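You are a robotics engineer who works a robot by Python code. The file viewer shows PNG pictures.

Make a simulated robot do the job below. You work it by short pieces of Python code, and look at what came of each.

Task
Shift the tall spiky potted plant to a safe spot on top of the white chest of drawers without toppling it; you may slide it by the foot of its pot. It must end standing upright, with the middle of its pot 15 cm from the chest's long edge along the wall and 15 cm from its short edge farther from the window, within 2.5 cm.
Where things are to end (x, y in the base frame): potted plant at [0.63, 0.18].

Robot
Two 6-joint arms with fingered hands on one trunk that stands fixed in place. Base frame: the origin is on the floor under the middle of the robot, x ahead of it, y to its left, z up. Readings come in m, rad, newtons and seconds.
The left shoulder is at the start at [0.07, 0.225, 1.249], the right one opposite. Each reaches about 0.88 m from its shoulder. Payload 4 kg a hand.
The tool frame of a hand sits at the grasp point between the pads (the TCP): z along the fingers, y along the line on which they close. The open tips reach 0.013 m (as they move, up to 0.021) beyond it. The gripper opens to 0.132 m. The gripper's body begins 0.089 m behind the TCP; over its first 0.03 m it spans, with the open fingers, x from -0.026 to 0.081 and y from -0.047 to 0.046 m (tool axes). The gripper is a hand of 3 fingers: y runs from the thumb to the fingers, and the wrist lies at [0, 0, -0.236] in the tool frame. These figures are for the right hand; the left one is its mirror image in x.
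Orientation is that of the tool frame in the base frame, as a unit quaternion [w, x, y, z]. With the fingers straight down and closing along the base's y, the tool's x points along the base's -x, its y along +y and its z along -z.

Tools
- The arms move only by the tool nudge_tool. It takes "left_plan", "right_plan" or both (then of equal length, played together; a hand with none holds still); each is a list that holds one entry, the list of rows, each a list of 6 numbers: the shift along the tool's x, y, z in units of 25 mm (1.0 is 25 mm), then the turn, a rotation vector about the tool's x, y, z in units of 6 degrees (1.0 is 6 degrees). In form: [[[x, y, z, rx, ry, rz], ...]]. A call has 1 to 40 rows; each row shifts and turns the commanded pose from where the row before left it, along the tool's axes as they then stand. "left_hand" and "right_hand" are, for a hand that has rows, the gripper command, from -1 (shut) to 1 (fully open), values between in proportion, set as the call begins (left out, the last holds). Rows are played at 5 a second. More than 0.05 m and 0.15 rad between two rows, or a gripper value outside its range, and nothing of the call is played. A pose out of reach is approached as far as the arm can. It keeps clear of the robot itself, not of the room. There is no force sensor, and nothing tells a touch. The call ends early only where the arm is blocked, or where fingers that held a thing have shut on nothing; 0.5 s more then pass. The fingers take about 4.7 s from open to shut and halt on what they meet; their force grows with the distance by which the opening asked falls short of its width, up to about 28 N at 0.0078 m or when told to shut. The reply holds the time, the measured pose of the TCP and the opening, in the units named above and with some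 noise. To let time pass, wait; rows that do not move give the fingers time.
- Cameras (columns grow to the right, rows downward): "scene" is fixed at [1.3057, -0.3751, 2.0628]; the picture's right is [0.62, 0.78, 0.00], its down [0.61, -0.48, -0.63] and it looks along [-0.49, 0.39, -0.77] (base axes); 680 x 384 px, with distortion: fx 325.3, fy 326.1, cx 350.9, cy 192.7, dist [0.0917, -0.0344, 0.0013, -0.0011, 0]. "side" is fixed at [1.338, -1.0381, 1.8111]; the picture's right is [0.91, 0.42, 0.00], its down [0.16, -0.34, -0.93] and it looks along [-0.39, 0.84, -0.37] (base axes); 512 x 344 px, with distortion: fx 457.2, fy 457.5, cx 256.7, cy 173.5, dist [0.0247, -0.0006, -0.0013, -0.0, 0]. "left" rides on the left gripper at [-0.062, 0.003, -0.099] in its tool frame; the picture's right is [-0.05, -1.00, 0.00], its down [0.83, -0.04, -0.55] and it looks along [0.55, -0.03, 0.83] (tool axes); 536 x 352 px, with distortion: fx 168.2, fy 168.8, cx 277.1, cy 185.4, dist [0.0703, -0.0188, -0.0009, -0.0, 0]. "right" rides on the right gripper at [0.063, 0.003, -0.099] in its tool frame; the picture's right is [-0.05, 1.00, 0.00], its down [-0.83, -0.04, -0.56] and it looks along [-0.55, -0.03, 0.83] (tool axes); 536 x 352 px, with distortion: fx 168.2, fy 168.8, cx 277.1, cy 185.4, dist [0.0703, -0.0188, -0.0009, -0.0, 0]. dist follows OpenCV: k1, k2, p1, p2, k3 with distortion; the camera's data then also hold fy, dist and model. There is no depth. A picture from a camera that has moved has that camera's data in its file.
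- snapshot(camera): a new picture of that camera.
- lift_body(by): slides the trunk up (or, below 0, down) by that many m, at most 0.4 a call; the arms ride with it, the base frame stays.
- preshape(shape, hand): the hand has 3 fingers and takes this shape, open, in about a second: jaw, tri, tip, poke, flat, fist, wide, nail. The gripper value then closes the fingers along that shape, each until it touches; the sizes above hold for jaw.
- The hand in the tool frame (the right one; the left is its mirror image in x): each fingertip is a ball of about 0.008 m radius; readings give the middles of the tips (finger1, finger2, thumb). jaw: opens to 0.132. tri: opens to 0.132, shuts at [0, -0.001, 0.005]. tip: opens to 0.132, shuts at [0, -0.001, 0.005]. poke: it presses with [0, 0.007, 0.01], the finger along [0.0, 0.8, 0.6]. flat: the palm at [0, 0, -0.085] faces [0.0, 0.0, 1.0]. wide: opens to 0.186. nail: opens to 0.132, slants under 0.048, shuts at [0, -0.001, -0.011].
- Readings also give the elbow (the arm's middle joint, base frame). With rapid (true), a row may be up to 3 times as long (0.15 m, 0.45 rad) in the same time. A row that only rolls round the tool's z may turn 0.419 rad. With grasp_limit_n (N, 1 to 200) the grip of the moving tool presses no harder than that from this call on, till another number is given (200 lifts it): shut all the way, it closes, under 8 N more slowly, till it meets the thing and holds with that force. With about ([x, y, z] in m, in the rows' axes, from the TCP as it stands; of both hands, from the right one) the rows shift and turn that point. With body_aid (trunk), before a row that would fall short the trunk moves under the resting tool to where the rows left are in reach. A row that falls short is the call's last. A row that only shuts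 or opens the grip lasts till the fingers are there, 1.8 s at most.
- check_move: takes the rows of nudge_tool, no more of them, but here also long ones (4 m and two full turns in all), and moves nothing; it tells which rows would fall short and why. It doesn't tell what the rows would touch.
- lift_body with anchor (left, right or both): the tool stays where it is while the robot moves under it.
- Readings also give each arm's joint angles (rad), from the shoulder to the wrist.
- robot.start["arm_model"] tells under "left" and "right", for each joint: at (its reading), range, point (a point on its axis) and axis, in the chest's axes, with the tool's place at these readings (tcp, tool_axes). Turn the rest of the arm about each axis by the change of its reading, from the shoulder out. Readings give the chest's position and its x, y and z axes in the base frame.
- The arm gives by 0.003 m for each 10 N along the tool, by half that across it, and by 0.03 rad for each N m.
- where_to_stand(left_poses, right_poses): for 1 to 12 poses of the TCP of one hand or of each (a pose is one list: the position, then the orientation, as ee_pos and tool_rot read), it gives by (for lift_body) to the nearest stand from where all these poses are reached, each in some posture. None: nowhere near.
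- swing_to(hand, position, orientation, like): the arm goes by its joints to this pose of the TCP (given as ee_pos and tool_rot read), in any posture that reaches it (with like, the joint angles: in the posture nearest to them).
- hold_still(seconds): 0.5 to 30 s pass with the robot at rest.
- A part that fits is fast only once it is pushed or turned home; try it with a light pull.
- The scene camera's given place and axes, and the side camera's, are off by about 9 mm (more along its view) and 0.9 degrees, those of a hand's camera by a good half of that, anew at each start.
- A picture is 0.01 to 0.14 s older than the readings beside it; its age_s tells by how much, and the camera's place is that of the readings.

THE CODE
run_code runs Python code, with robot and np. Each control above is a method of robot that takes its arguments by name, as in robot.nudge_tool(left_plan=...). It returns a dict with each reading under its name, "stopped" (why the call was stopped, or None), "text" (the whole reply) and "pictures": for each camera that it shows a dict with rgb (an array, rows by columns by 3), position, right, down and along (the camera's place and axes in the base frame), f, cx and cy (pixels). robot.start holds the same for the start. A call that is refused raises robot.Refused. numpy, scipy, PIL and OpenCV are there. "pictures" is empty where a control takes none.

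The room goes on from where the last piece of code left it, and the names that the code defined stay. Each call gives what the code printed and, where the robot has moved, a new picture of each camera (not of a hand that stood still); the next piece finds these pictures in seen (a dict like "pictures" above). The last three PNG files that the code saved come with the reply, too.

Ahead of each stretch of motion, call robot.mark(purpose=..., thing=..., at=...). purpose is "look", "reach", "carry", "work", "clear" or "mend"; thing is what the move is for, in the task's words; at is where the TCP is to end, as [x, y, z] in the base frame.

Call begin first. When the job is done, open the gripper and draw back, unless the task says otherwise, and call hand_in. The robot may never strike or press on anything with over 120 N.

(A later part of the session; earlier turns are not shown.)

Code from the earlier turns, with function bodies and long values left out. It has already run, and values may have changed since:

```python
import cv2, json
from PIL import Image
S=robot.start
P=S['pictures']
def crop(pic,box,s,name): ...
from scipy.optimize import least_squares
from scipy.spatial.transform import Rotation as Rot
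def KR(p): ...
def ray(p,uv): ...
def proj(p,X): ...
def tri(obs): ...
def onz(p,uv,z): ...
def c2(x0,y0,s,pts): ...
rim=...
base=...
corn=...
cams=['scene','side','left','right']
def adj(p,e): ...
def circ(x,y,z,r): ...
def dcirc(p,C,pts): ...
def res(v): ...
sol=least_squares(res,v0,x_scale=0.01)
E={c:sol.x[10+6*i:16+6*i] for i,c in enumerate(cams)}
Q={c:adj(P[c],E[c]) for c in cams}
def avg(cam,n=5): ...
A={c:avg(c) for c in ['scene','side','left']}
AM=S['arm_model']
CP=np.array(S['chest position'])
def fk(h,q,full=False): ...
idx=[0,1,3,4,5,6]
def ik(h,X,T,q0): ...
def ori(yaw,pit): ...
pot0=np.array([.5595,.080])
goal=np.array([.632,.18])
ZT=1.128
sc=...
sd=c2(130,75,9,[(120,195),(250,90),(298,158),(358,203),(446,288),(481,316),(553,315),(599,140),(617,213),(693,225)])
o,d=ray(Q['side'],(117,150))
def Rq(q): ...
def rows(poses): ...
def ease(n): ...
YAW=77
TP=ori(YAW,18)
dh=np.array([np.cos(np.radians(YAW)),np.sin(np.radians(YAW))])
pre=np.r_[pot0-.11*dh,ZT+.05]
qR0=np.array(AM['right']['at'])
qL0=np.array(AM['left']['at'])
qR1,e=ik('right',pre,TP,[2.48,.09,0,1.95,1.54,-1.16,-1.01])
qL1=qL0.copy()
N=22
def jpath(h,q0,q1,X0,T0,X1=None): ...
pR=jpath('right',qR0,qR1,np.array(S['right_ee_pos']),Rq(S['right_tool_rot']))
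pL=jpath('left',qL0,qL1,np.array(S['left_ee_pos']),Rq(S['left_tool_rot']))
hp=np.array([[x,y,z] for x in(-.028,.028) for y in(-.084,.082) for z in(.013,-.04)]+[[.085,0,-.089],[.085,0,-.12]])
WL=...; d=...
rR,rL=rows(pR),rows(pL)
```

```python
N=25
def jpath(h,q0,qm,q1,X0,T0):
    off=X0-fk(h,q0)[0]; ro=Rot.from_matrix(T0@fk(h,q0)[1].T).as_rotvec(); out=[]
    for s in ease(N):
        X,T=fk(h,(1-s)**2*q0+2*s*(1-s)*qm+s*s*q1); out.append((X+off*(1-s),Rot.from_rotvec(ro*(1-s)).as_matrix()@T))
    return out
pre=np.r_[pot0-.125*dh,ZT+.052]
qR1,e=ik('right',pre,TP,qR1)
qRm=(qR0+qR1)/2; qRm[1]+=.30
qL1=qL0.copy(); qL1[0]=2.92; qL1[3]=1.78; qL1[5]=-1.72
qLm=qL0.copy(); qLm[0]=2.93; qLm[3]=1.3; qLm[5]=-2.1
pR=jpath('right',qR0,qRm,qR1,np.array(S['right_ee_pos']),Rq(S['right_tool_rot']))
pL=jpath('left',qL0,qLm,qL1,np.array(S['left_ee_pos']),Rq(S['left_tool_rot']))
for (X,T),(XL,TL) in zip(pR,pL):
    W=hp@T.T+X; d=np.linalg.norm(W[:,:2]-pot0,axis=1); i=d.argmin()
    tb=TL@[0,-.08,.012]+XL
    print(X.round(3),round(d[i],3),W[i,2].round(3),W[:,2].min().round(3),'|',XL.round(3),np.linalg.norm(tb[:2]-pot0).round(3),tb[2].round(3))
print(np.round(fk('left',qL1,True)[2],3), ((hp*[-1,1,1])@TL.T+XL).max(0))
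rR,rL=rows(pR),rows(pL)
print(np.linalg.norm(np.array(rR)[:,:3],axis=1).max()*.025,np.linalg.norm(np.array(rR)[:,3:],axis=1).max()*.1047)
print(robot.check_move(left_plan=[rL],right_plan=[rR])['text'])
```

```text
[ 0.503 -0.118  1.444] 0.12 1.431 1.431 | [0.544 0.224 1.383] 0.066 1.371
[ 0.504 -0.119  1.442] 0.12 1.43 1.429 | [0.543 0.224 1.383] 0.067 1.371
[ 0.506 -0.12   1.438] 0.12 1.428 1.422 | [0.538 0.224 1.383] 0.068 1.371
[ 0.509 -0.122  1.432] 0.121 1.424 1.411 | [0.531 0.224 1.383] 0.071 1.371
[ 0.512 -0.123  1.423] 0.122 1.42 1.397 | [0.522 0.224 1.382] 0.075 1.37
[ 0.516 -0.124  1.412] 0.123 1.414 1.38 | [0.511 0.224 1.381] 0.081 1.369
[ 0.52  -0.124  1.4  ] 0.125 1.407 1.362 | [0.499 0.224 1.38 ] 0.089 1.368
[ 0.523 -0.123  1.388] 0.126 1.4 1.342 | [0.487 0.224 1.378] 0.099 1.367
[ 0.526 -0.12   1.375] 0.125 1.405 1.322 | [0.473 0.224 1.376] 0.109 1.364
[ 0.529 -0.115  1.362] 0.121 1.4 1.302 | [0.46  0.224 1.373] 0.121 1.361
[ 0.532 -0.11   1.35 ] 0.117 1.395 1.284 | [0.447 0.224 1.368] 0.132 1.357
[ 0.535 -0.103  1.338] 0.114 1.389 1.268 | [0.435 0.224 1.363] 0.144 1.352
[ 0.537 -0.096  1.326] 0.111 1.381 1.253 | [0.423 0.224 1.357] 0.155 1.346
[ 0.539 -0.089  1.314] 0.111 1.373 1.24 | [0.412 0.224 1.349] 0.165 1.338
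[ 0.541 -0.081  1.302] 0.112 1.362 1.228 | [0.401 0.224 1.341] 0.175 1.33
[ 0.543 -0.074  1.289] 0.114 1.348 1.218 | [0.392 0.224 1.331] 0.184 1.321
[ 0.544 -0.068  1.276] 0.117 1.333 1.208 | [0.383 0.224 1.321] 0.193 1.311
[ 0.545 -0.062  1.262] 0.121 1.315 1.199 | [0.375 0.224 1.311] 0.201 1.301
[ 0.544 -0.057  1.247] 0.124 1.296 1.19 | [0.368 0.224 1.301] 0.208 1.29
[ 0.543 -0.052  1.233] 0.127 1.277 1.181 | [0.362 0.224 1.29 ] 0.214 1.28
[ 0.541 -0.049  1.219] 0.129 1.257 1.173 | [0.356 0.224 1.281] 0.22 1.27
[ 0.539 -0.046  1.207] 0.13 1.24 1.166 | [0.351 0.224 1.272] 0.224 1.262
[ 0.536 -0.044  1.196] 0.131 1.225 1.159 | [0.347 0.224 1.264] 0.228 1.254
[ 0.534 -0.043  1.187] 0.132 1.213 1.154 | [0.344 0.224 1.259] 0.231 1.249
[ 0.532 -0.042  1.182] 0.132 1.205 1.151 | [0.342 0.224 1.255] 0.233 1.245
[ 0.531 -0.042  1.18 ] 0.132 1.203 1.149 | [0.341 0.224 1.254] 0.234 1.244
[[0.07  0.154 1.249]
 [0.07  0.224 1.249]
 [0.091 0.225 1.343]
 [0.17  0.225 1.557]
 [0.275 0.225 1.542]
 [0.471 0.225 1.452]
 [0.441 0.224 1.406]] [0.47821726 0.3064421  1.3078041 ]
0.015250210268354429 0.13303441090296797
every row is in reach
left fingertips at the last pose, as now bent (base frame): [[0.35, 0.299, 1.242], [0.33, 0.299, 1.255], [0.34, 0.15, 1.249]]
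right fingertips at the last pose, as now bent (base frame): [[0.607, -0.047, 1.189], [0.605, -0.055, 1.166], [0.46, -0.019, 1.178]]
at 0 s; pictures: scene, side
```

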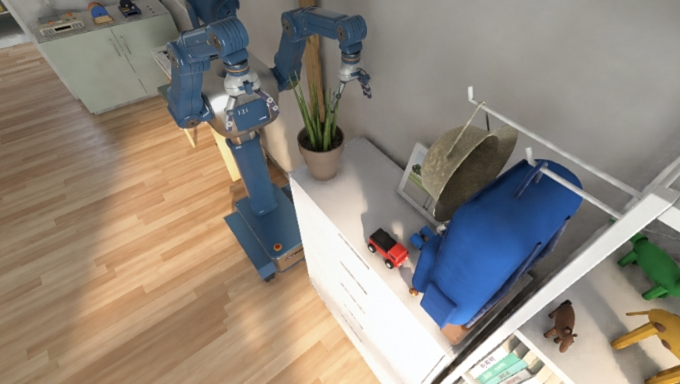

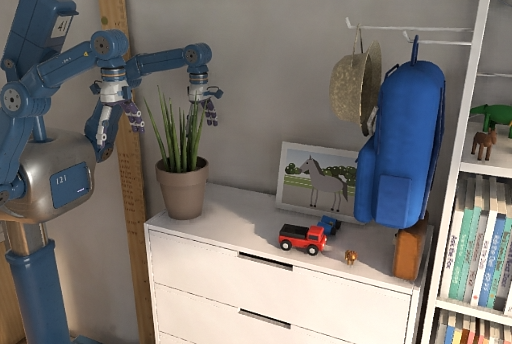

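```python
robot.mark(purpose='reach',thing='potted plant',at=[float(v) for v in pre])
r=robot.nudge_tool(left_plan=[rL],right_plan=[rR],right_hand=0.24)
print(r['text'])
cmdR=pR[-1]
```

```text
t: 6.2
left_ee_pos: [0.3437, 0.2244, 1.2521]
left_tool_rot: [-0.288, 0.0, 0.958, 0.0]
left_grip_width: 0.1318
left_shape: jaw
left_fingertips: [[-0.0117, 0.0741, 0.0043], [0.0121, 0.0739, 0.0042], [-0.0003, -0.0749, 0.0037]]
left_joint angles: [2.922, 0.0, 0.0, 1.785, 0.0, -1.716, 1.571]
left_elbow: [0.1716, 0.2258, 1.5543]
right_ee_pos: [0.5342, -0.0406, 1.178]
right_tool_rot: [-0.367, 0.632, 0.505, 0.459]
right_grip_width: 0.0802
right_shape: jaw
right_fingertips: [[0.0122, 0.0487, 0.0052], [-0.0118, 0.0492, 0.0051], [-0.0006, -0.0498, 0.0045]]
right_joint angles: [2.543, 0.14, 0.0, 1.934, 1.435, -1.138, -0.925]
right_elbow: [0.2719, -0.2716, 1.4959]
left joints allow a turn about the tool's z of: [4.538, -1.396]
right joints allow a turn about the tool's z of: [3.84, -2.094]
trunk travel left (down, up): [-0.782, 0.058]
chest position: [0.0023, -0.0, 1.2494]
chest axes: [[1.0, 0.0001, -0.0025], [-0.0001, 1.0, 0.0005], [0.0025, -0.0005, 1.0]]
at 6 s; pictures: scene, right, left, side
```

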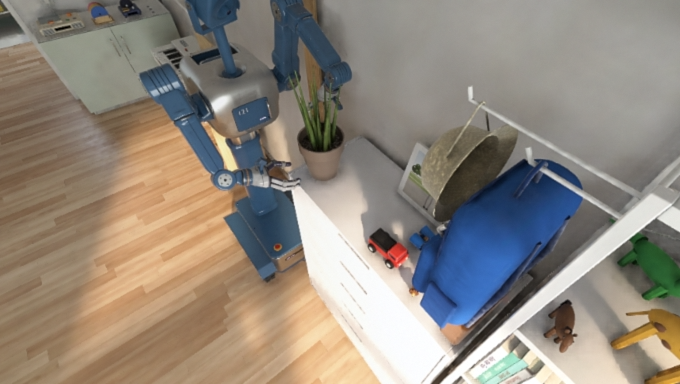

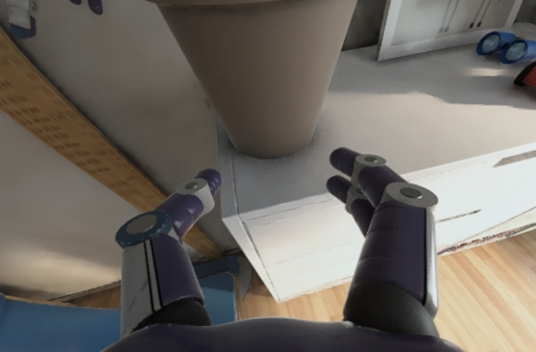

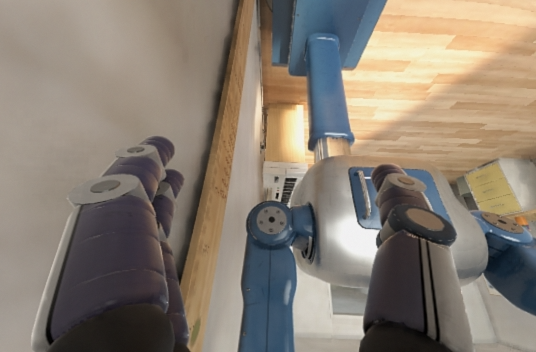

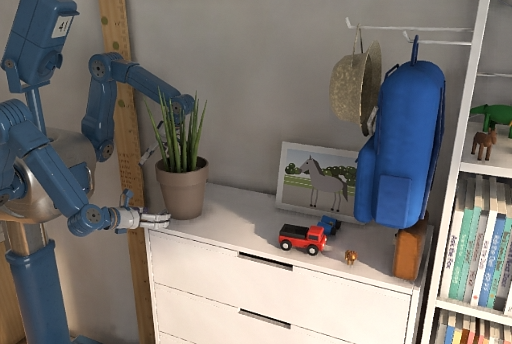

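```python
B={c:avg(c,4) for c in ['scene','side','right']}
def overlay(p,pc,box,s,name,par=None,gain=1.0):
    x,y,zt,h,rt,rb,x0,x1,y0,y1=par if par is not None else sol.x[:10]
    im=np.array(Image.fromarray(p['rgb']).crop(box).resize(((box[2]-box[0])*s,(box[3]-box[1])*s),Image.BICUBIC))
    im=np.clip(im*gain,0,255).astype(np.uint8)
    if pc is not None:
        pts=np.r_[circ(*pc,zt,rb)[::40],circ(*pc,zt+h,rt)[::40],[[x0,y0,zt],[x0,y1,zt],[.6,y0,zt],[.7,y0,zt],[.8,y0,zt],[.7,y1,zt],[.8,y1,zt]]]
        for u in proj(p,pts):
            if np.abs(u).max()<5000: cv2.circle(im,(int(round((u[0]-box[0]+.5)*s-.5)),int(round((u[1]-box[1]+.5)*s-.5))),2,(255,0,0),-1)
    Image.fromarray(im).save(name)
overlay(adj(B['right'],E['right']),pot0,(140,0,400,250),4,'a.png',gain=1.3)
overlay(adj(B['side'],E['side']),pot0,(100,140,230,250),8,'b.png')
overlay(adj(B['scene'],E['scene']),pot0,(250,110,380,220),8,'c.png')
```

```text
at 6 s; pictures: a.png, b.png, c.png
```

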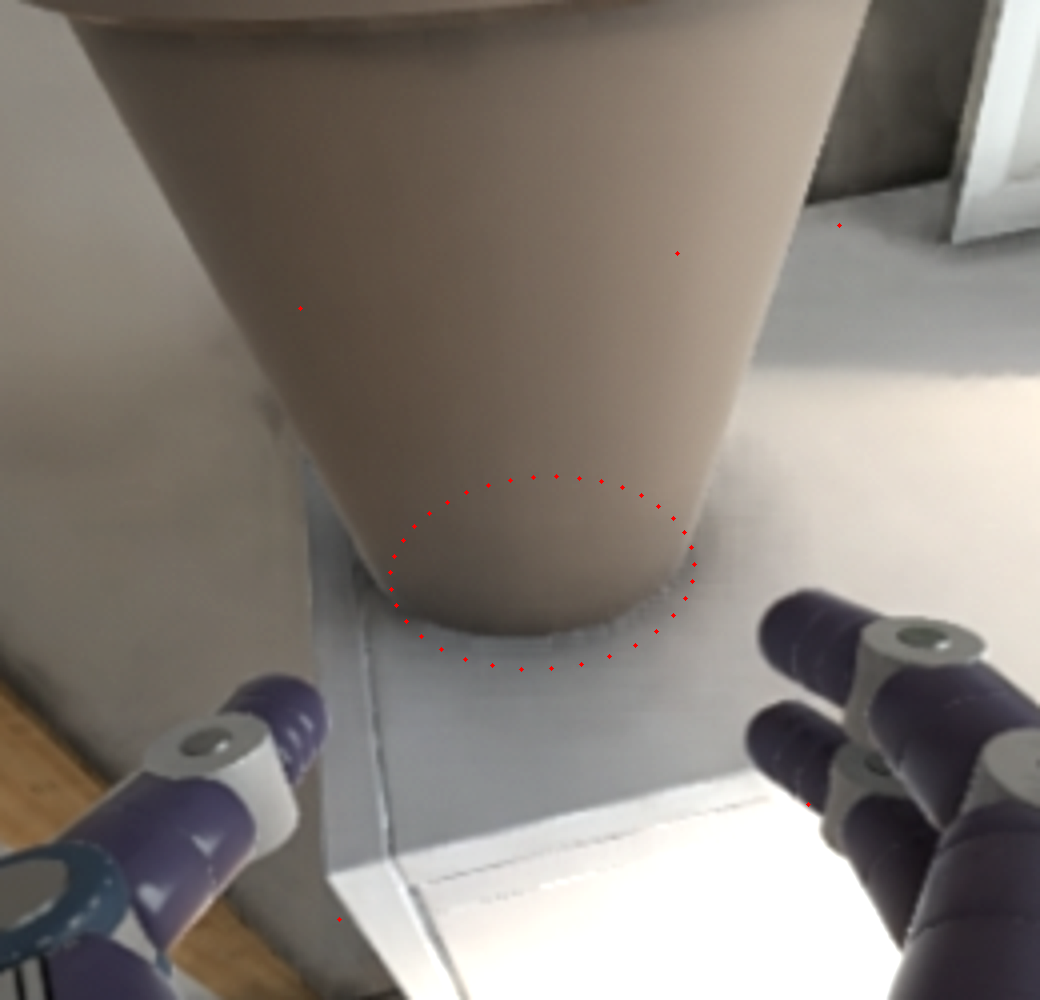

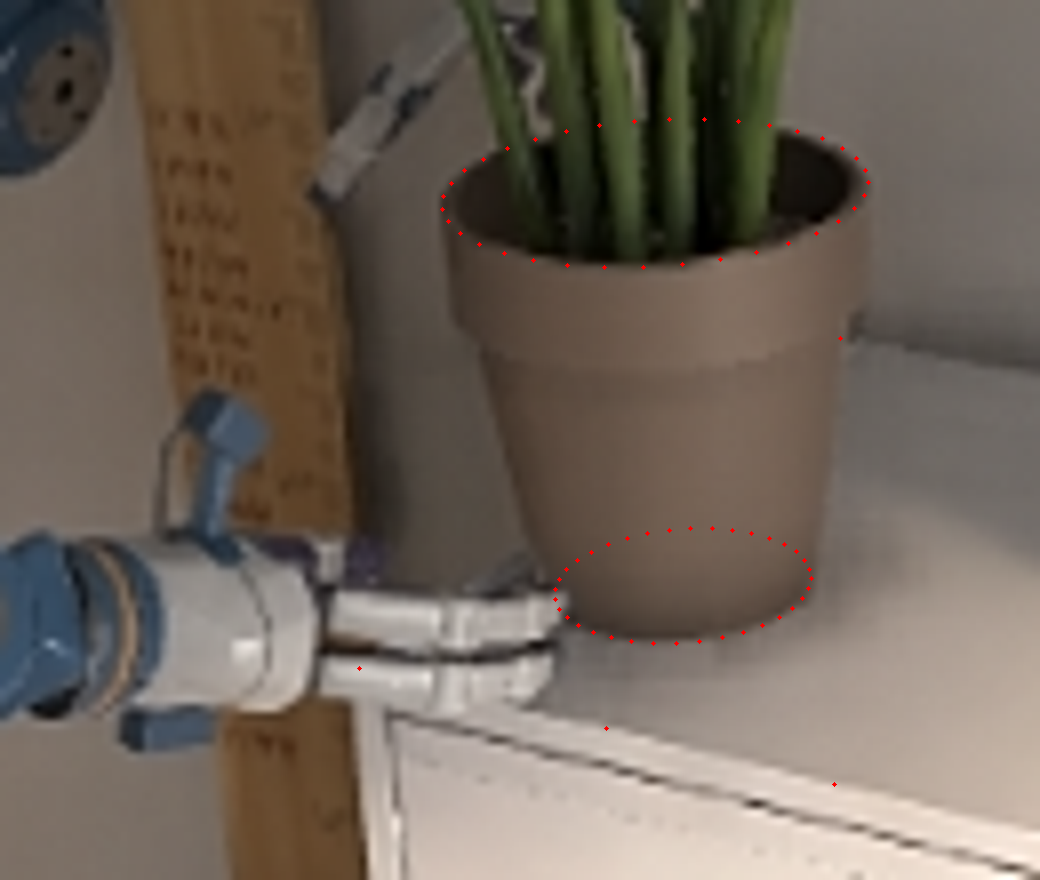

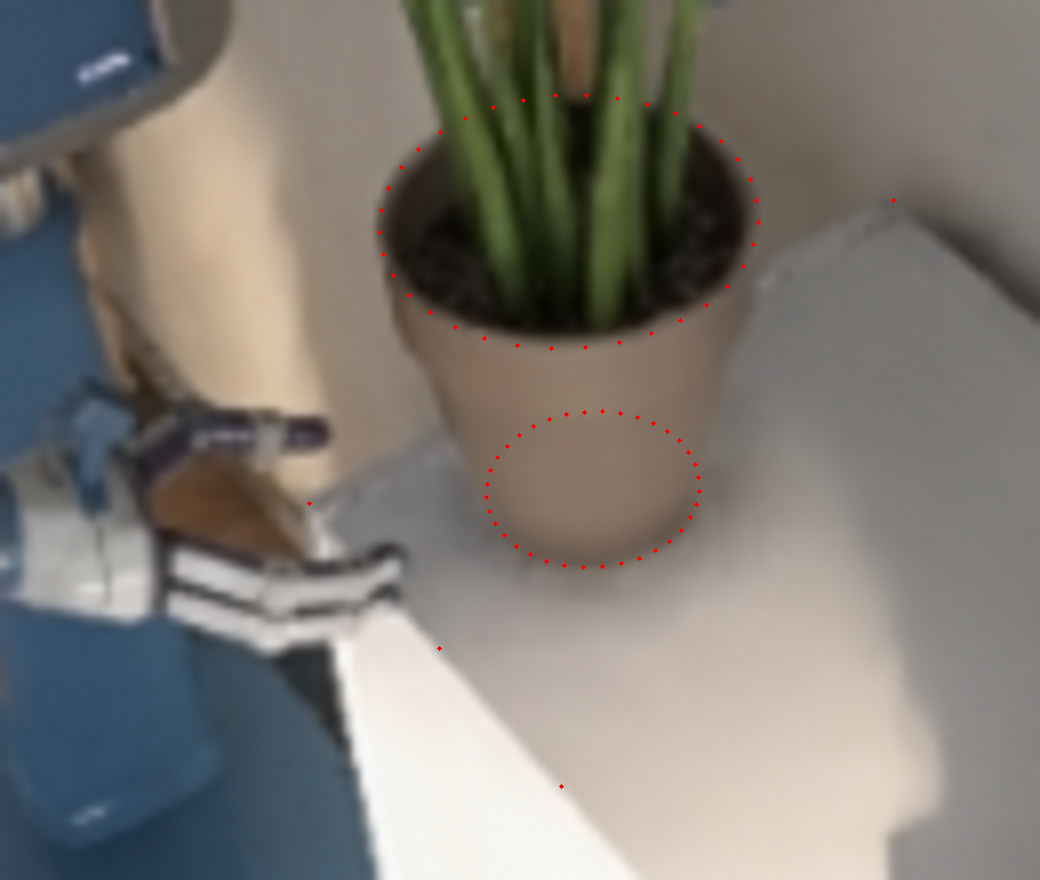

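```python
def adj(p,e):
    R=np.array([p['right'],p['down'],p['along']]).T
    q=dict(p); Rm=Rot.from_rotvec(R@e[3:]).as_matrix(); q['position']=p['position']+R@e[:3]
    for k in('right','down','along'): q[k]=Rm@p[k]
    return q
def tips(r,h): return np.array(r[h+'_fingertips'])@Rq(r[h+'_tool_rot']).T+np.array(r[h+'_ee_pos'])
r1=r
base['right2']=c2(140,0,4,[(400,603),(450,628),(520,637),(590,627),(650,597),(680,563)])
corn['A']['right2']=c2(140,0,4,[(329,877)])[0]
known=[('right2',tips(r1,'right')[i],c2(140,0,4,[u])[0]) for i,u in enumerate([(803,634),(784,738),(287,717)])]
known+=[('scene',tips(r1,'right')[2],c2(250,110,8,[(316,434)])[0]),('scene',tips(r1,'right')[0],c2(250,110,8,[(388,561)])[0]),
        ('side',tips(r1,'right')[2],c2(100,140,8,[(365,562)])[0]),('side',tips(r1,'left')[2],c2(100,140,8,[(325,192)])[0]),
        ('side',tips(S,'left')[0],c2(130,75,9,[(768,440)])[0]),('side',tips(S,'left')[1],c2(130,75,9,[(715,432)])[0]),
        ('scene',tips(S,'left')[2],c2(275,55,9,[(515,503)])[0]),('scene',tips(S,'left')[0],c2(275,55,9,[(850,372)])[0])]
def dline(p,X0,X1,pts): return dcirc(p,np.linspace(X0,X1,400),pts)
def res(v):
    x,y,zt,h,rt,rb,x0,x1,y0,y1=v[:10]; r=[]
    Q={c:adj(P[c],v[10+6*i:16+6*i]) for i,c in enumerate(cams)}; Q['right2']=adj(B['right'],v[28:34])
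    for c,pts in rim.items(): r+=dcirc(Q[c],circ(x,y,zt+h,rt),pts)
    for c,pts in base.items(): r+=dcirc(Q[c],circ(x,y,zt,rb),pts)
    CC={'A':(x0,y0,zt),'B':(x0,y1,zt),'C':(x1,y0,zt),'D':(x1,y1,zt)}
    for k,o in corn.items():
        for c,uv in o.items(): r+=list(proj(Q[c],np.array(CC[k]))[0]-uv)
    r+=dline(Q['right2'],CC['A'],(.9,y0,zt),c2(140,0,4,[(560,817),(740,771)]))
    r+=dline(Q['right2'],CC['B'],(1.1,y1,zt),c2(140,0,4,[(815,205),(940,180)]))
    r+=dline(Q['right2'],CC['A'],CC['B'],c2(140,0,4,[(304,480),(313,630)]))
    for c,X,uv in known: r+=list((proj(Q[c],X)[0]-uv)*.6)
    r=list(np.array(r)/0.6)
    for i,c in enumerate(cams):
        s=1 if i<2 else .55
        e=v[10+6*i:16+6*i]; r+=list(e[:3]/(np.array([.005,.005,.008])*s))+list(e[3:]/(np.radians(.55)*s))
    return np.array(r)
sol=least_squares(res,np.r_[sol.x[:10],np.zeros(24)],x_scale=0.01); print(sol.x[:10].round(4), sol.cost); print(res(sol.x).round(1))
print(np.sqrt(np.diag(np.linalg.inv(sol.jac.T@sol.jac)))[:10].round(4))
E={c:sol.x[10+6*i:16+6*i] for i,c in enumerate(cams)}
print(Rq(r1['right_tool_rot']).round(3),TP.round(3))
```

```text
[ 0.556   0.0826  1.1314  0.172   0.0829  0.0543  0.4805  1.3043 -0.0344
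  0.3316] 33.94751634695275
[-0.2  1.5 -0.1  0.3  0.2  0.8  0.3  0.3 -0.  -0.9  0.3 -0.1  0.6  0.1
  0.1 -0.7  0.   0.4  0.3  0.3 -1.4  0.6 -0.5  0.7 -0.   0.4  0.1  0.2
  0.2  0.8  0.6  0.4  1.2 -0.1  0.5  0.6 -0.1 -0.7 -1.2 -2.3 -2.2 -0.2
 -0.4 -1.1 -0.2 -0.8 -1.2 -0.3 -0.3  0.1 -0.1 -0.2 -0.3  0.  -1.   0.3
  0.8  0.8  0.2 -0.4 -0.7 -0.2  0.8 -0.2  0.4  1.   1.   0.9 -1.3  1.6
  0.6 -1.1  0.9 -0.2  0.3  0.4 -0.3  0.7 -0.5  1.5 -0.8 -0.  -0.2 -0.1
 -0.1  1.6 -0.8 -0.  -0.2  0.6  0.1 -0.9  0.  -0.3 -1.4 -0.1  0.6 -0.5
  0.3  0.4  0.3 -0.4  1.7  0.8 -0.7 -0.   0.7  1.2  0.4 -2.2 -1.6 -0.5
  1.3]
[0.0006 0.0011 0.001  0.0011 0.0005 0.0008 0.0006 0.0026 0.0008 0.002 ]
[[ 0.068  0.975  0.21 ]
 [ 0.301 -0.22   0.928]
 [ 0.951 -0.    -0.309]] [[ 0.07   0.974  0.214]
 [ 0.301 -0.225  0.927]
 [ 0.951  0.    -0.309]]
at 6 s; pictures: none, as the robot has not moved
```

```python
pot0=sol.x[:2].copy(); ZT=sol.x[2]; goal=np.array([.6303,.181])
lat=TP[:2,1]; offs=.052*dh-.004*lat
u=(goal-pot0)/np.linalg.norm(goal-pot0); ZP=ZT+.031
X0=np.array(r['right_ee_pos']); c0=pot0-offs; c1=c0+.04*u
La=np.linalg.norm(c0-X0[:2]); 
sa=np.cumsum([0,.5,.9,1.1,1.1,1.1,1.0,.85,.7,.55,.45]); sa/=sa[-1]
path=[]
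for s in sa:
    k=min(1,s/.8); k=1-(1-k)**2
    path.append(np.r_[X0[:2]+(c0-X0[:2])*s, X0[2]+(ZP-X0[2])*k])
sb=np.cumsum([4,4,5,5,5,5,5,4,3])/40
path+=[np.r_[c0+(c1-c0)*s,ZP] for s in sb]
full=path+[np.r_[c1+(goal-offs-c1)*s,ZP] for s in np.linspace(.1,1.1,11)]
ck=robot.check_move(right_plan=[rows([(p,TP) for p in full])])['text']; print(ck)
if 'every row is in reach' in ck:
    robot.mark(purpose='work',thing='potted plant',at=[float(v) for v in path[-1]])
    r=robot.nudge_tool(right_plan=[rows([(p,TP) for p in path])]); print(r['text'],path[-1])
    B2={c:avg(c,3) for c in ['scene','side','right']}
    pc=pot0+.04*u
    overlay(adj(B2['right'],E['right']),pc,(140,0,400,250),4,'a.png',gain=1.3)
    overlay(adj(B2['side'],E['side']),pc,(110,135,240,245),8,'b.png')
    overlay(adj(B2['scene'],E['scene']),pc,(260,110,390,220),8,'c.png')
```

```text
right hand would fall short: row 24, 25, 26, 27, 28, 29, 30 (row 24: the arm would meet the robot's body; short by 0.009 m and 0.0 rad; the last pose is in reach with the trunk moved by -0.3 m; with body_aid the robot looks for a place from which the rows are in reach)
right fingertips at the last pose, as now bent (base frame): [[0.675, 0.134, 1.173], [0.673, 0.127, 1.15], [0.578, 0.152, 1.162]]
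at 6 s; pictures: scene, side
```

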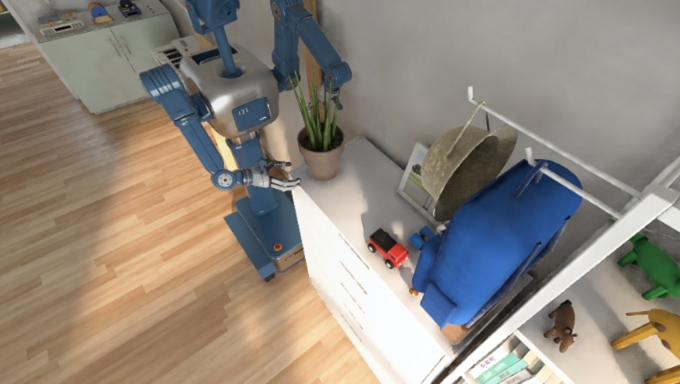

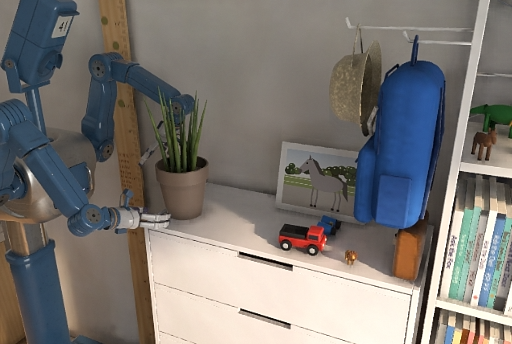

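```python
q=np.array(r['right_joint angles'])
for i in range(19,30):
    q,e=ik('right',full[i],TP,q); print(i,q.round(3))
def hand_at(c,yaw,pit=18,a=.044,z=None):
    T=ori(yaw,pit); d=np.array([np.cos(np.radians(yaw)),np.sin(np.radians(yaw))])
    return np.r_[c-a*d+.003*T[:2,1],ZP if z is None else z],T
for ye in(82,85,88,91,95):
    ps=[(X0,TP)]+[hand_at(pot0+(goal-pot0)*s,75+(ye-75)*s) for s in np.linspace(0,1.1,12)]
    print(ye,ik('right',*ps[-2],q)[0].round(3),robot.check_move(right_plan=[rows(ps)])['text'].split('\n')[0])
```

```text
19 [ 2.418 -0.236  0.     1.744  1.775 -1.227 -0.851]
20 [ 2.407 -0.252  0.     1.718  1.785 -1.224 -0.834]
21 [ 2.396 -0.267  0.     1.69   1.794 -1.219 -0.817]
22 [ 2.384 -0.28   0.     1.662  1.802 -1.214 -0.8  ]
23 [ 2.372 -0.293  0.     1.633  1.809 -1.208 -0.783]
24 [ 2.36  -0.305  0.     1.603  1.814 -1.2   -0.765]
25 [ 2.347 -0.316  0.     1.573  1.819 -1.192 -0.747]
26 [ 2.333 -0.326  0.     1.541  1.823 -1.183 -0.729]
27 [ 2.319 -0.336  0.     1.509  1.825 -1.174 -0.71 ]
28 [ 2.305 -0.345  0.     1.476  1.826 -1.163 -0.691]
29 [ 2.289 -0.353  0.     1.441  1.826 -1.153 -0.672]
82 [ 2.219 -0.328  0.     1.307  1.716 -1.188 -0.609] right hand would fall short: row 9, 10, 11, 12 (row 9: the arm would meet the robot's body; short by 0.01 m and 0.017 rad; another posture of the arm reaches the last pose; with body_aid the robot looks for a place from which the rows are in reach)
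85 [ 2.176 -0.308  0.     1.227  1.648 -1.218 -0.573] every row is in reach
88 [ 2.13  -0.29   0.     1.14   1.583 -1.253 -0.535] every row is in reach
91 [ 2.08  -0.275  0.     1.042  1.523 -1.292 -0.492] every row is in reach
95 [ 2.002 -0.258  0.     0.891  1.447 -1.351 -0.427] every row is in reach
at 6 s; pictures: scene, side
```

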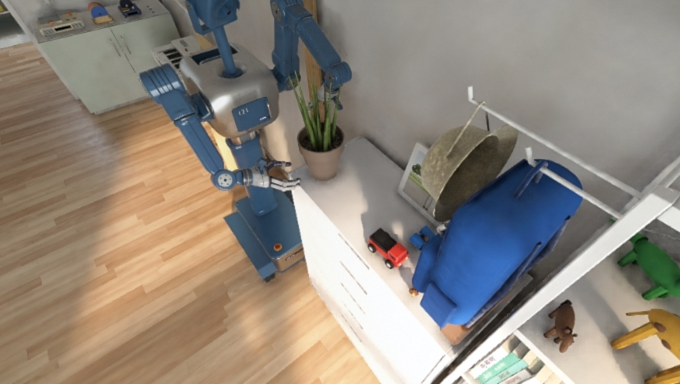

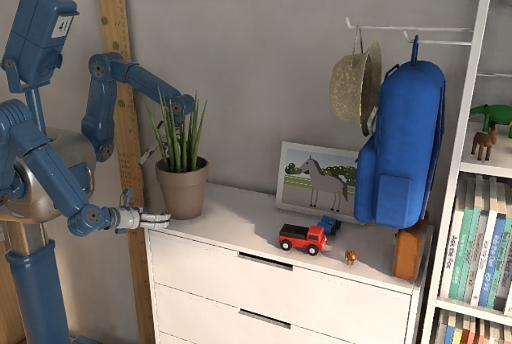

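```python
pm=pot0+.062*np.array([np.cos(np.radians(47)),np.sin(np.radians(47))])
def potpath(s): return (1-s)**2*pot0+2*s*(1-s)*pm+s*s*goal
def pushpose(s): return hand_at(potpath(s),77+10*s,a=.045)
c0=pushpose(0)[0][:2]
path=[]
for s in sa:
    k=min(1,s/.8); k=1-(1-k)**2
    path.append((np.r_[X0[:2]+(c0-X0[:2])*s, X0[2]+(ZP-X0[2])*k],TP))
path+=[pushpose(s/3) for s in sb]
full=path+[pushpose(s) for s in np.linspace(.4,1.1,11)]
ck=robot.check_move(right_plan=[rows(full)])['text']; print(ck)
if 'every row is in reach' in ck:
    robot.mark(purpose='work',thing='potted plant',at=[float(v) for v in path[-1][0]])
    r=robot.nudge_tool(right_plan=[rows(path)],right_hand=0.42); print(r['text'],path[-1][0])
    B2={c:avg(c,3) for c in ['scene','side','right']}
    pc=potpath(1/3)
    overlay(adj(B2['right'],E['right']),pc,(140,0,400,250),4,'a.png',gain=1.3)
    overlay(adj(B2['side'],E['side']),pc,(110,135,240,245),8,'b.png')
    overlay(adj(B2['scene'],E['scene']),pc,(260,110,390,220),8,'c.png')
```

```text
every row is in reach
right fingertips at the last pose, as now bent (base frame): [[0.685, 0.155, 1.173], [0.685, 0.148, 1.15], [0.586, 0.154, 1.162]]
t: 10.4
left_ee_pos: [0.3442, 0.2244, 1.2525]
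left_tool_rot: [-0.288, 0.0, 0.958, 0.001]
left_grip_width: 0.1318
left_shape: jaw
left_fingertips: [[-0.0117, 0.0741, 0.0043], [0.0121, 0.0739, 0.0042], [-0.0003, -0.0749, 0.0037]]
left_joint angles: [2.922, 0.002, 0.0, 1.785, -0.002, -1.717, 1.571]
left_elbow: [0.171, 0.2278, 1.5595]
right_ee_pos: [0.5761, 0.0687, 1.1624]
right_tool_rot: [-0.382, 0.617, 0.522, 0.448]
right_grip_width: 0.0947
right_shape: jaw
right_fingertips: [[0.0117, 0.0575, 0.005], [-0.0121, 0.0539, 0.0057], [-0.0005, -0.0565, 0.0037]]
right_joint angles: [2.388, -0.232, 0.0, 1.674, 1.714, -1.253, -0.815]
right_elbow: [0.3059, -0.1512, 1.4574]
right joints allow a turn about the tool's z of: [3.665, -2.094]
trunk travel left (down, up): [-0.782, 0.058]
chest position: [0.0031, -0.0014, 1.2486]
chest axes: [[1.0, -0.0001, -0.0023], [0.0001, 1.0, 0.0009], [0.0023, -0.0009, 1.0]] [0.57846337 0.06883694 1.16236262]
at 10 s; pictures: scene, right, side, a.png, b.png, c.png
```

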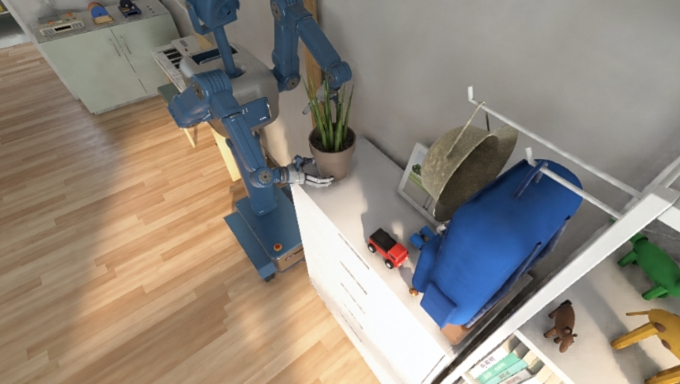

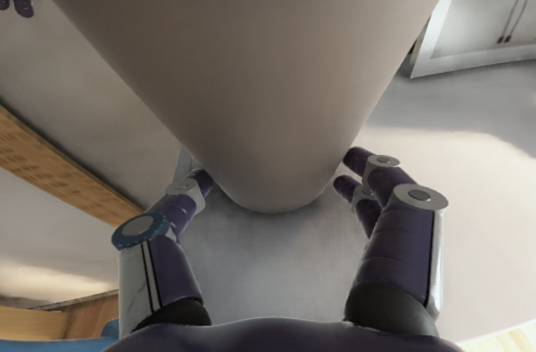

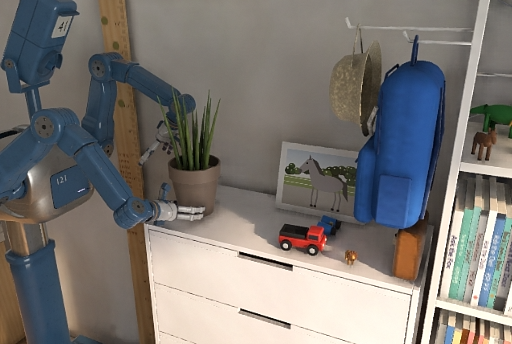

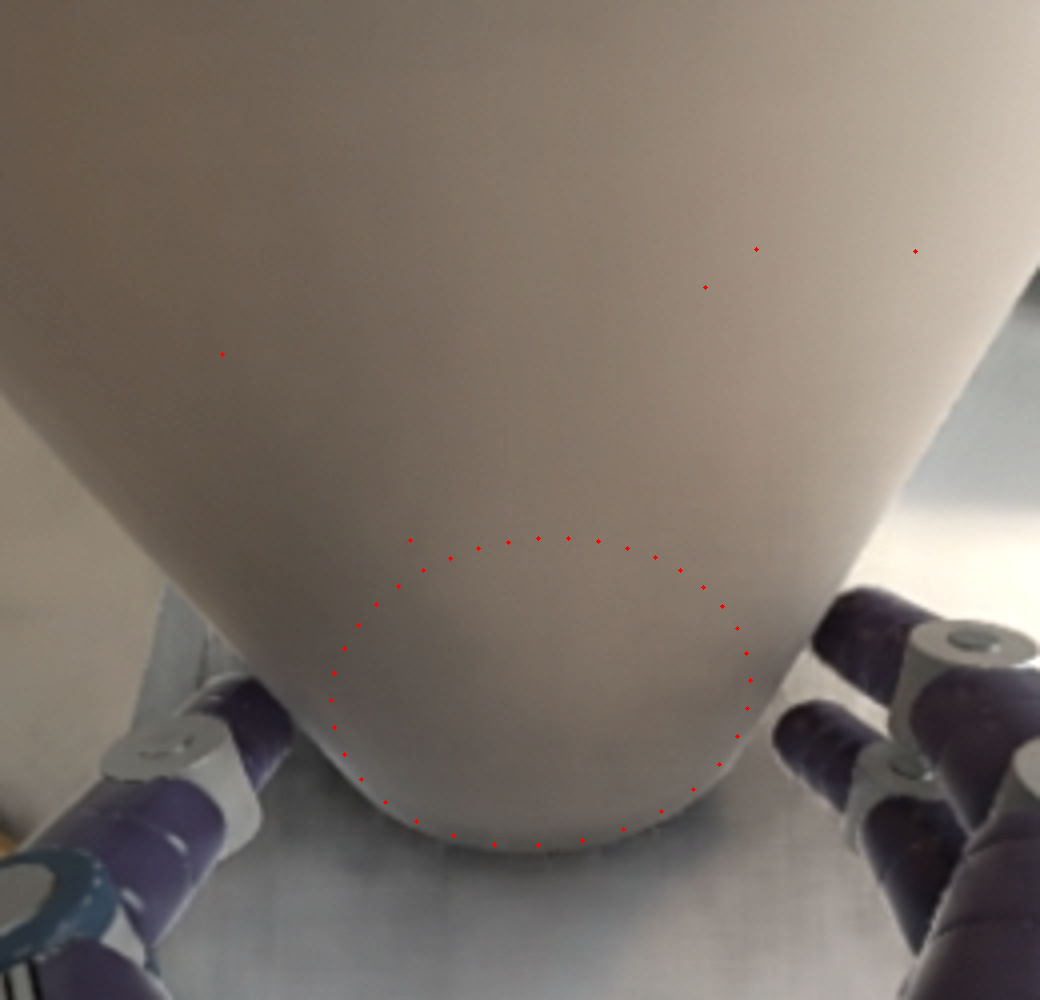

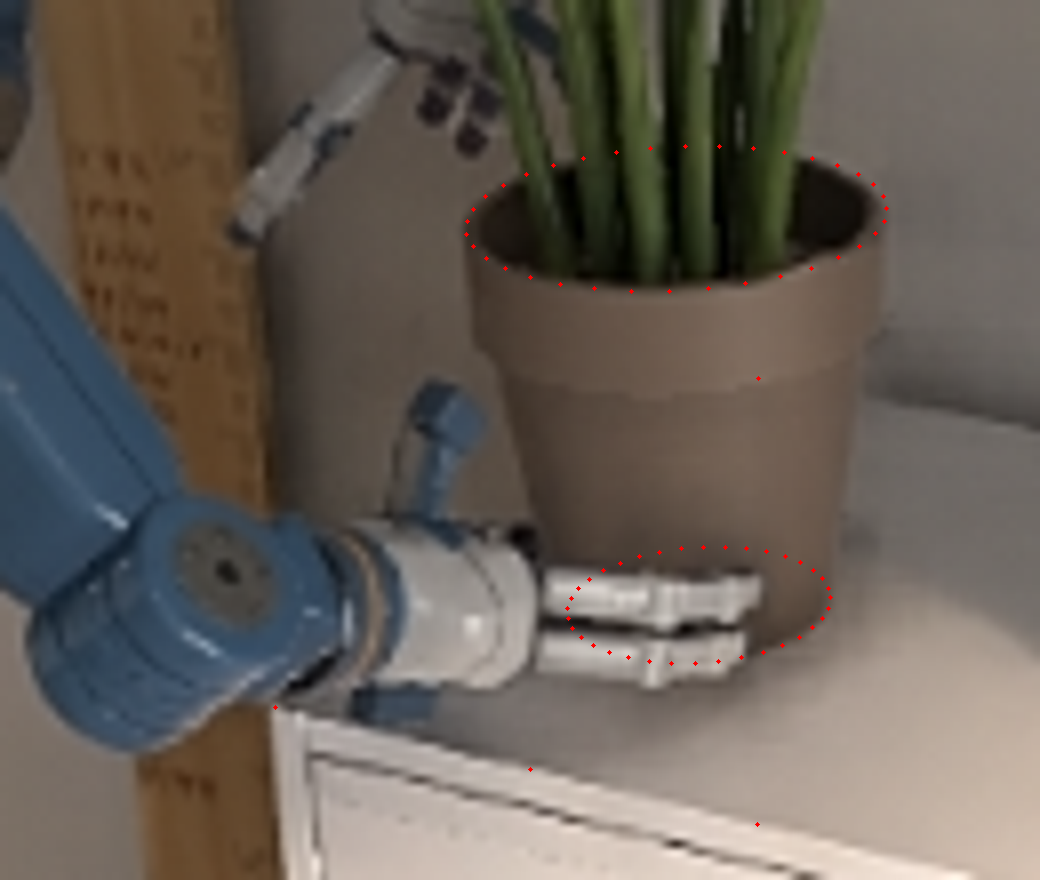

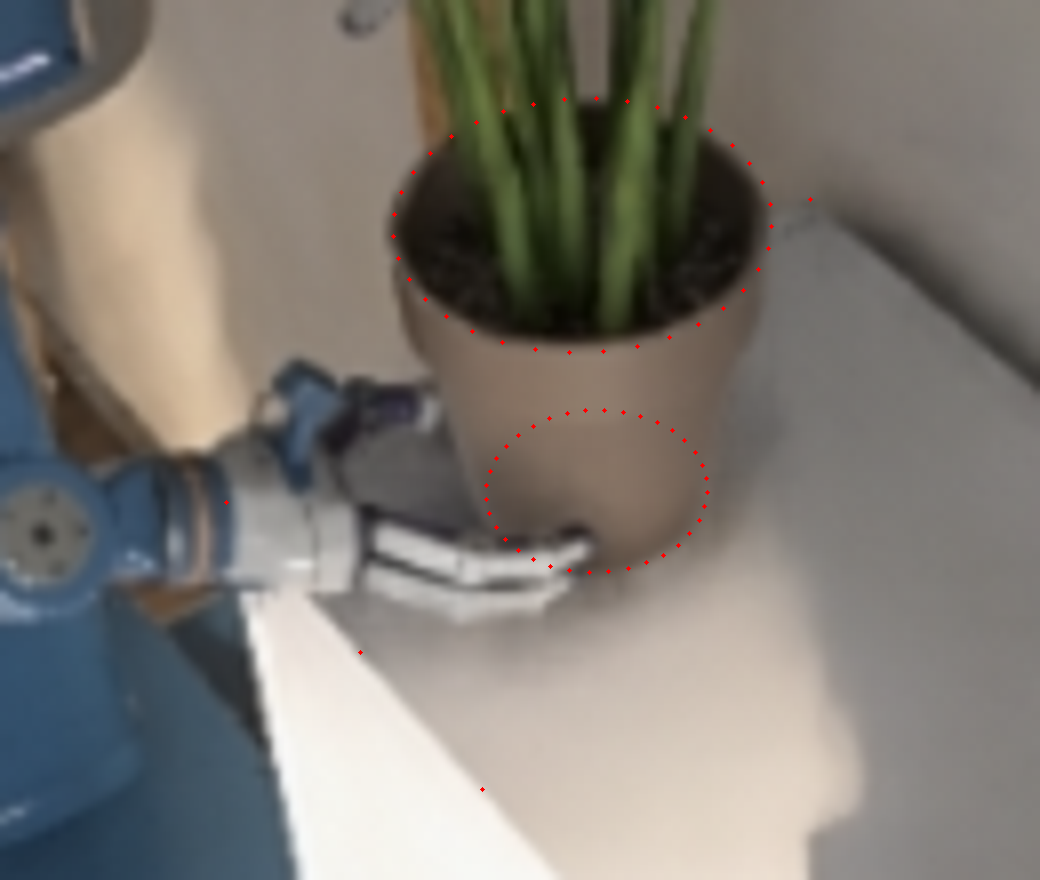

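```python
w=np.cumsum([0,2,4,5.5,6,6,6,6,6,6,6,6,6,6,5.5,4,2]); w=w/w[-1]
path=[pushpose(1/3+(1.015-1/3)*s) for s in w]
ck=robot.check_move(right_plan=[rows(path)])['text']; print(ck)
if 'every row is in reach' in ck:
    robot.mark(purpose='work',thing='potted plant',at=[float(v) for v in path[-1][0]])
    r=robot.nudge_tool(right_plan=[rows(path)]); print(r['text'],path[-1][0])
    B2={c:avg(c,3) for c in ['scene','side','right']}
    pc=np.array([.63,.18])
    overlay(adj(B2['right'],E['right']),pc,(140,0,400,250),4,'a.png',gain=1.3)
    overlay(adj(B2['side'],E['side']),pc,(130,135,260,245),8,'b.png')
    overlay(adj(B2['scene'],E['scene']),pc,(275,110,405,220),8,'c.png')
```

```text
every row is in reach
right fingertips at the last pose, as now bent (base frame): [[0.689, 0.145, 1.173], [0.684, 0.137, 1.151], [0.575, 0.145, 1.162]]
t: 14.2
left_ee_pos: [0.3446, 0.2241, 1.2524]
left_tool_rot: [-0.288, -0.001, 0.958, 0.0]
left_grip_width: 0.1318
left_shape: jaw
left_fingertips: [[-0.0117, 0.0741, 0.0043], [0.0121, 0.0739, 0.0042], [-0.0003, -0.0749, 0.0037]]
left_joint angles: [2.93, 0.002, 0.0, 1.794, -0.002, -1.716, 1.571]
left_elbow: [0.1661, 0.2254, 1.5587]
right_ee_pos: [0.6314, 0.138, 1.1627]
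right_tool_rot: [-0.409, 0.585, 0.557, 0.424]
right_grip_width: 0.0936
right_shape: jaw
right_fingertips: [[0.0121, 0.0554, 0.0047], [-0.0121, 0.0539, 0.0057], [-0.0005, -0.0565, 0.0037]]
right_joint angles: [2.164, -0.302, 0.0, 1.192, 1.613, -1.25, -0.553]
right_elbow: [0.3395, -0.1329, 1.3959]
right joints allow a turn about the tool's z of: [3.491, -2.443]
trunk travel left (down, up): [-0.782, 0.058]
chest position: [0.0048, -0.0013, 1.2494]
chest axes: [[1.0, -0.0001, -0.0044], [0.0001, 1.0, 0.0011], [0.0044, -0.0011, 1.0]] [0.63201653 0.13749938 1.16236262]
at 14 s; pictures: scene, right, side, a.png, b.png, c.png
```

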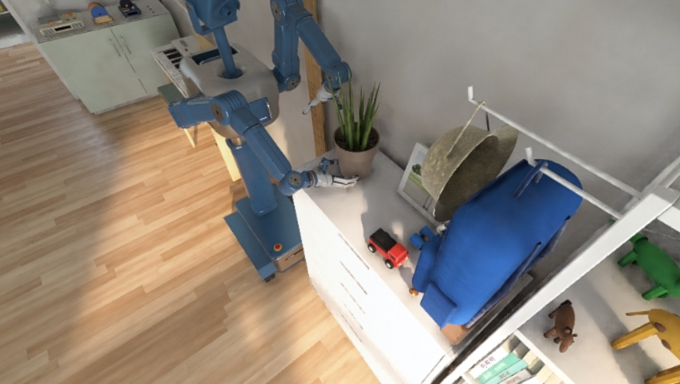

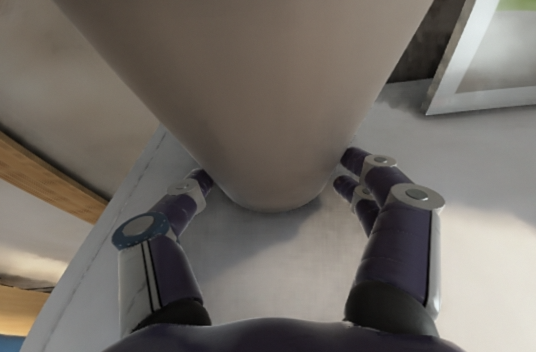

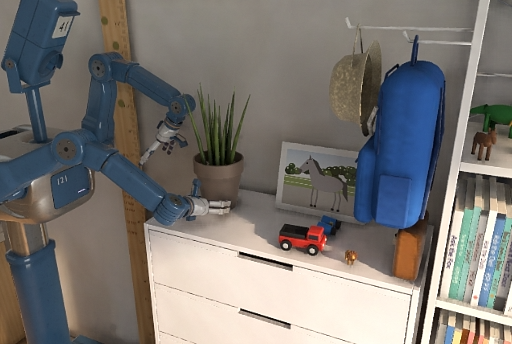

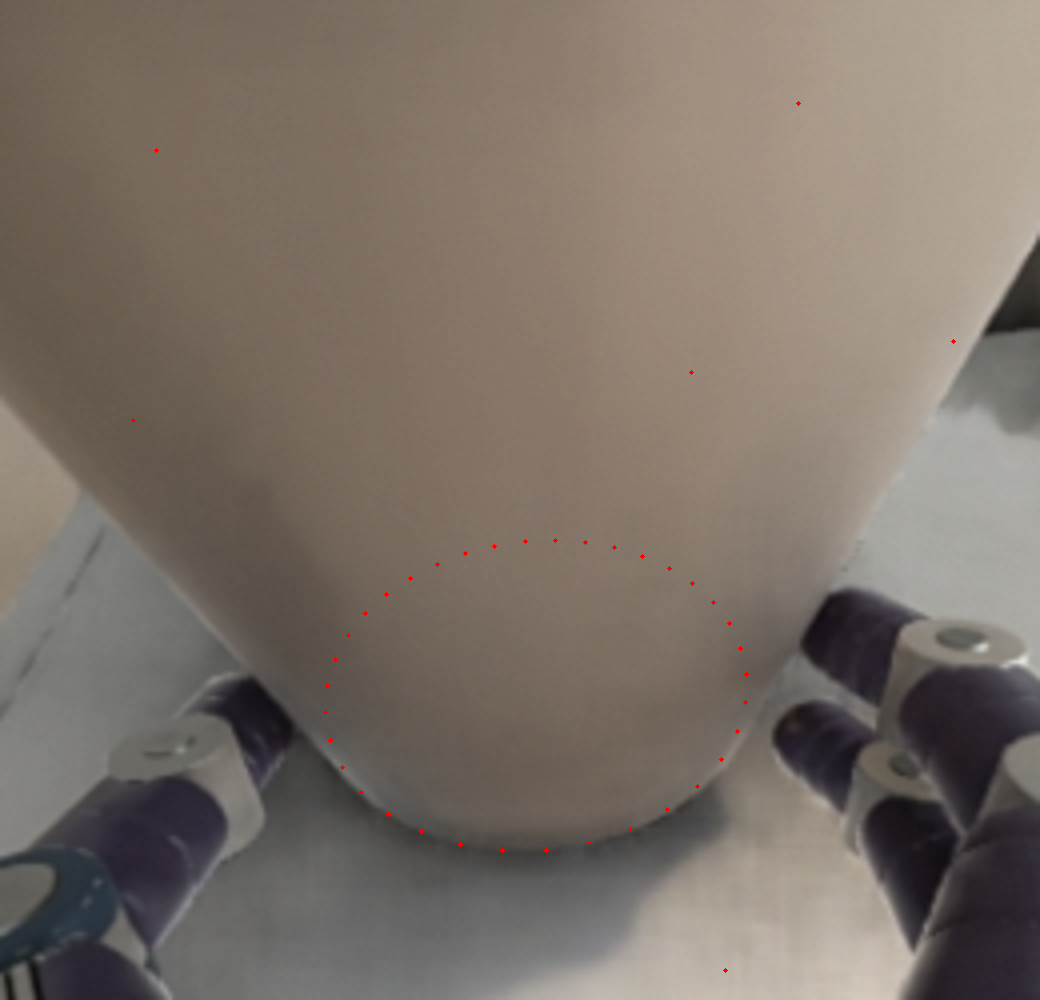

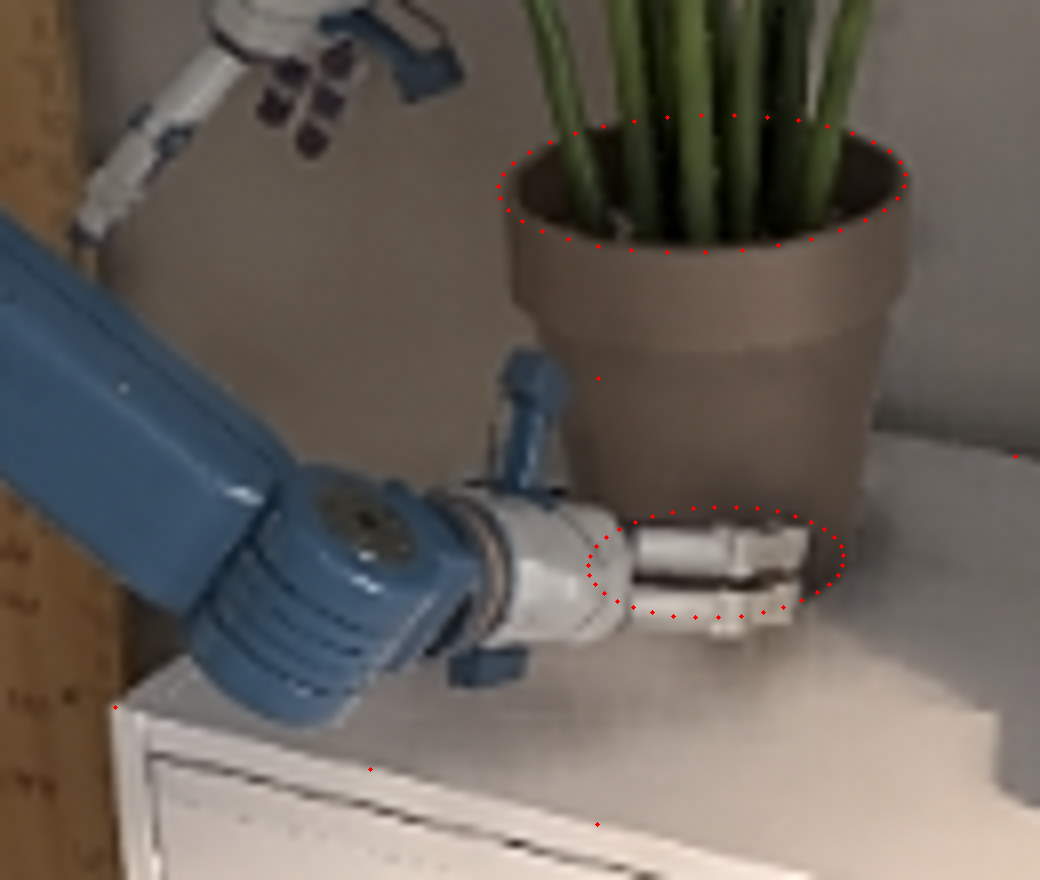

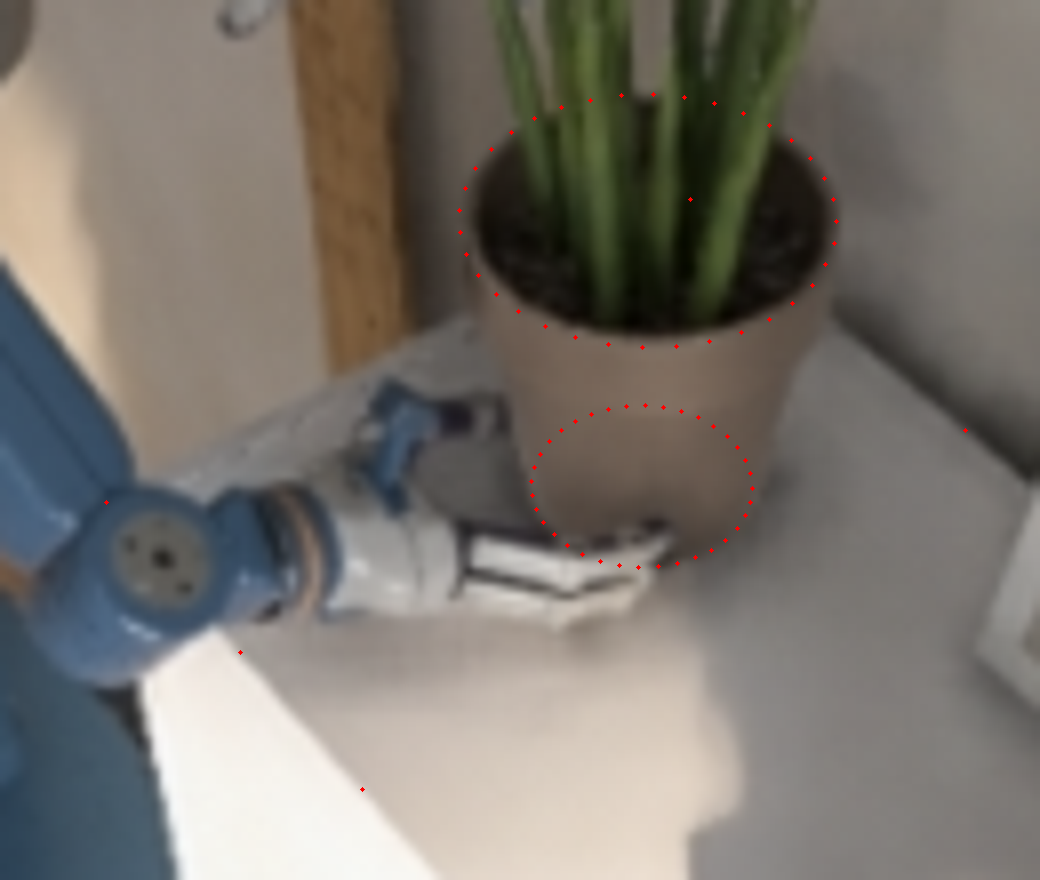

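```python
Xe,Te=path[-1]
back=[(Xe-.16*s*Te[:,2],Te) for s in ease(11)]
ck=robot.check_move(right_plan=[rows(back)])['text']; print(ck)
if 'every row is in reach' in ck:
    robot.mark(purpose='clear',thing='potted plant',at=[float(v) for v in back[-1][0]])
    r=robot.nudge_tool(right_plan=[rows(back)],right_hand=1); print(r['text'])
    B2={c:avg(c,3) for c in ['scene','side','right']}
    overlay(adj(B2['right'],E['right']),pc,(140,0,400,250),4,'a.png',gain=1.3)
    overlay(adj(B2['side'],E['side']),pc,(130,75,300,245),6,'b.png')
    overlay(adj(B2['scene'],E['scene']),pc,(275,60,425,210),7,'c.png')
```

```text
every row is in reach
right fingertips at the last pose, as now bent (base frame): [[0.68, -0.007, 1.223], [0.677, -0.015, 1.2], [0.567, -0.007, 1.212]]
t: 17.4
left_ee_pos: [0.3444, 0.2247, 1.2523]
left_tool_rot: [-0.288, 0.0, 0.958, 0.0]
left_grip_width: 0.1318
left_shape: jaw
left_fingertips: [[-0.0117, 0.0741, 0.0043], [0.0121, 0.0739, 0.0042], [-0.0003, -0.0749, 0.0037]]
left_joint angles: [2.929, 0.002, 0.0, 1.792, -0.002, -1.716, 1.571]
left_elbow: [0.1661, 0.2254, 1.5587]
right_ee_pos: [0.6232, -0.0128, 1.2134]
right_tool_rot: [-0.408, 0.586, 0.556, 0.425]
right_grip_width: 0.1321
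right_shape: jaw
right_fingertips: [[0.0122, 0.0734, 0.0044], [-0.012, 0.0733, 0.0055], [-0.0001, -0.0756, 0.0039]]
right_joint angles: [2.307, 0.026, 0.0, 1.339, 1.311, -1.363, -0.569]
right_elbow: [0.332, -0.2326, 1.4449]
right joints allow a turn about the tool's z of: [3.491, -2.443]
trunk travel left (down, up): [-0.782, 0.058]
chest position: [0.0054, -0.0005, 1.2492]
chest axes: [[1.0, 0.0, -0.004], [0.0, 1.0, 0.0006], [0.004, -0.0006, 1.0]]
at 17 s; pictures: scene, right, side, a.png, b.png, c.png
```

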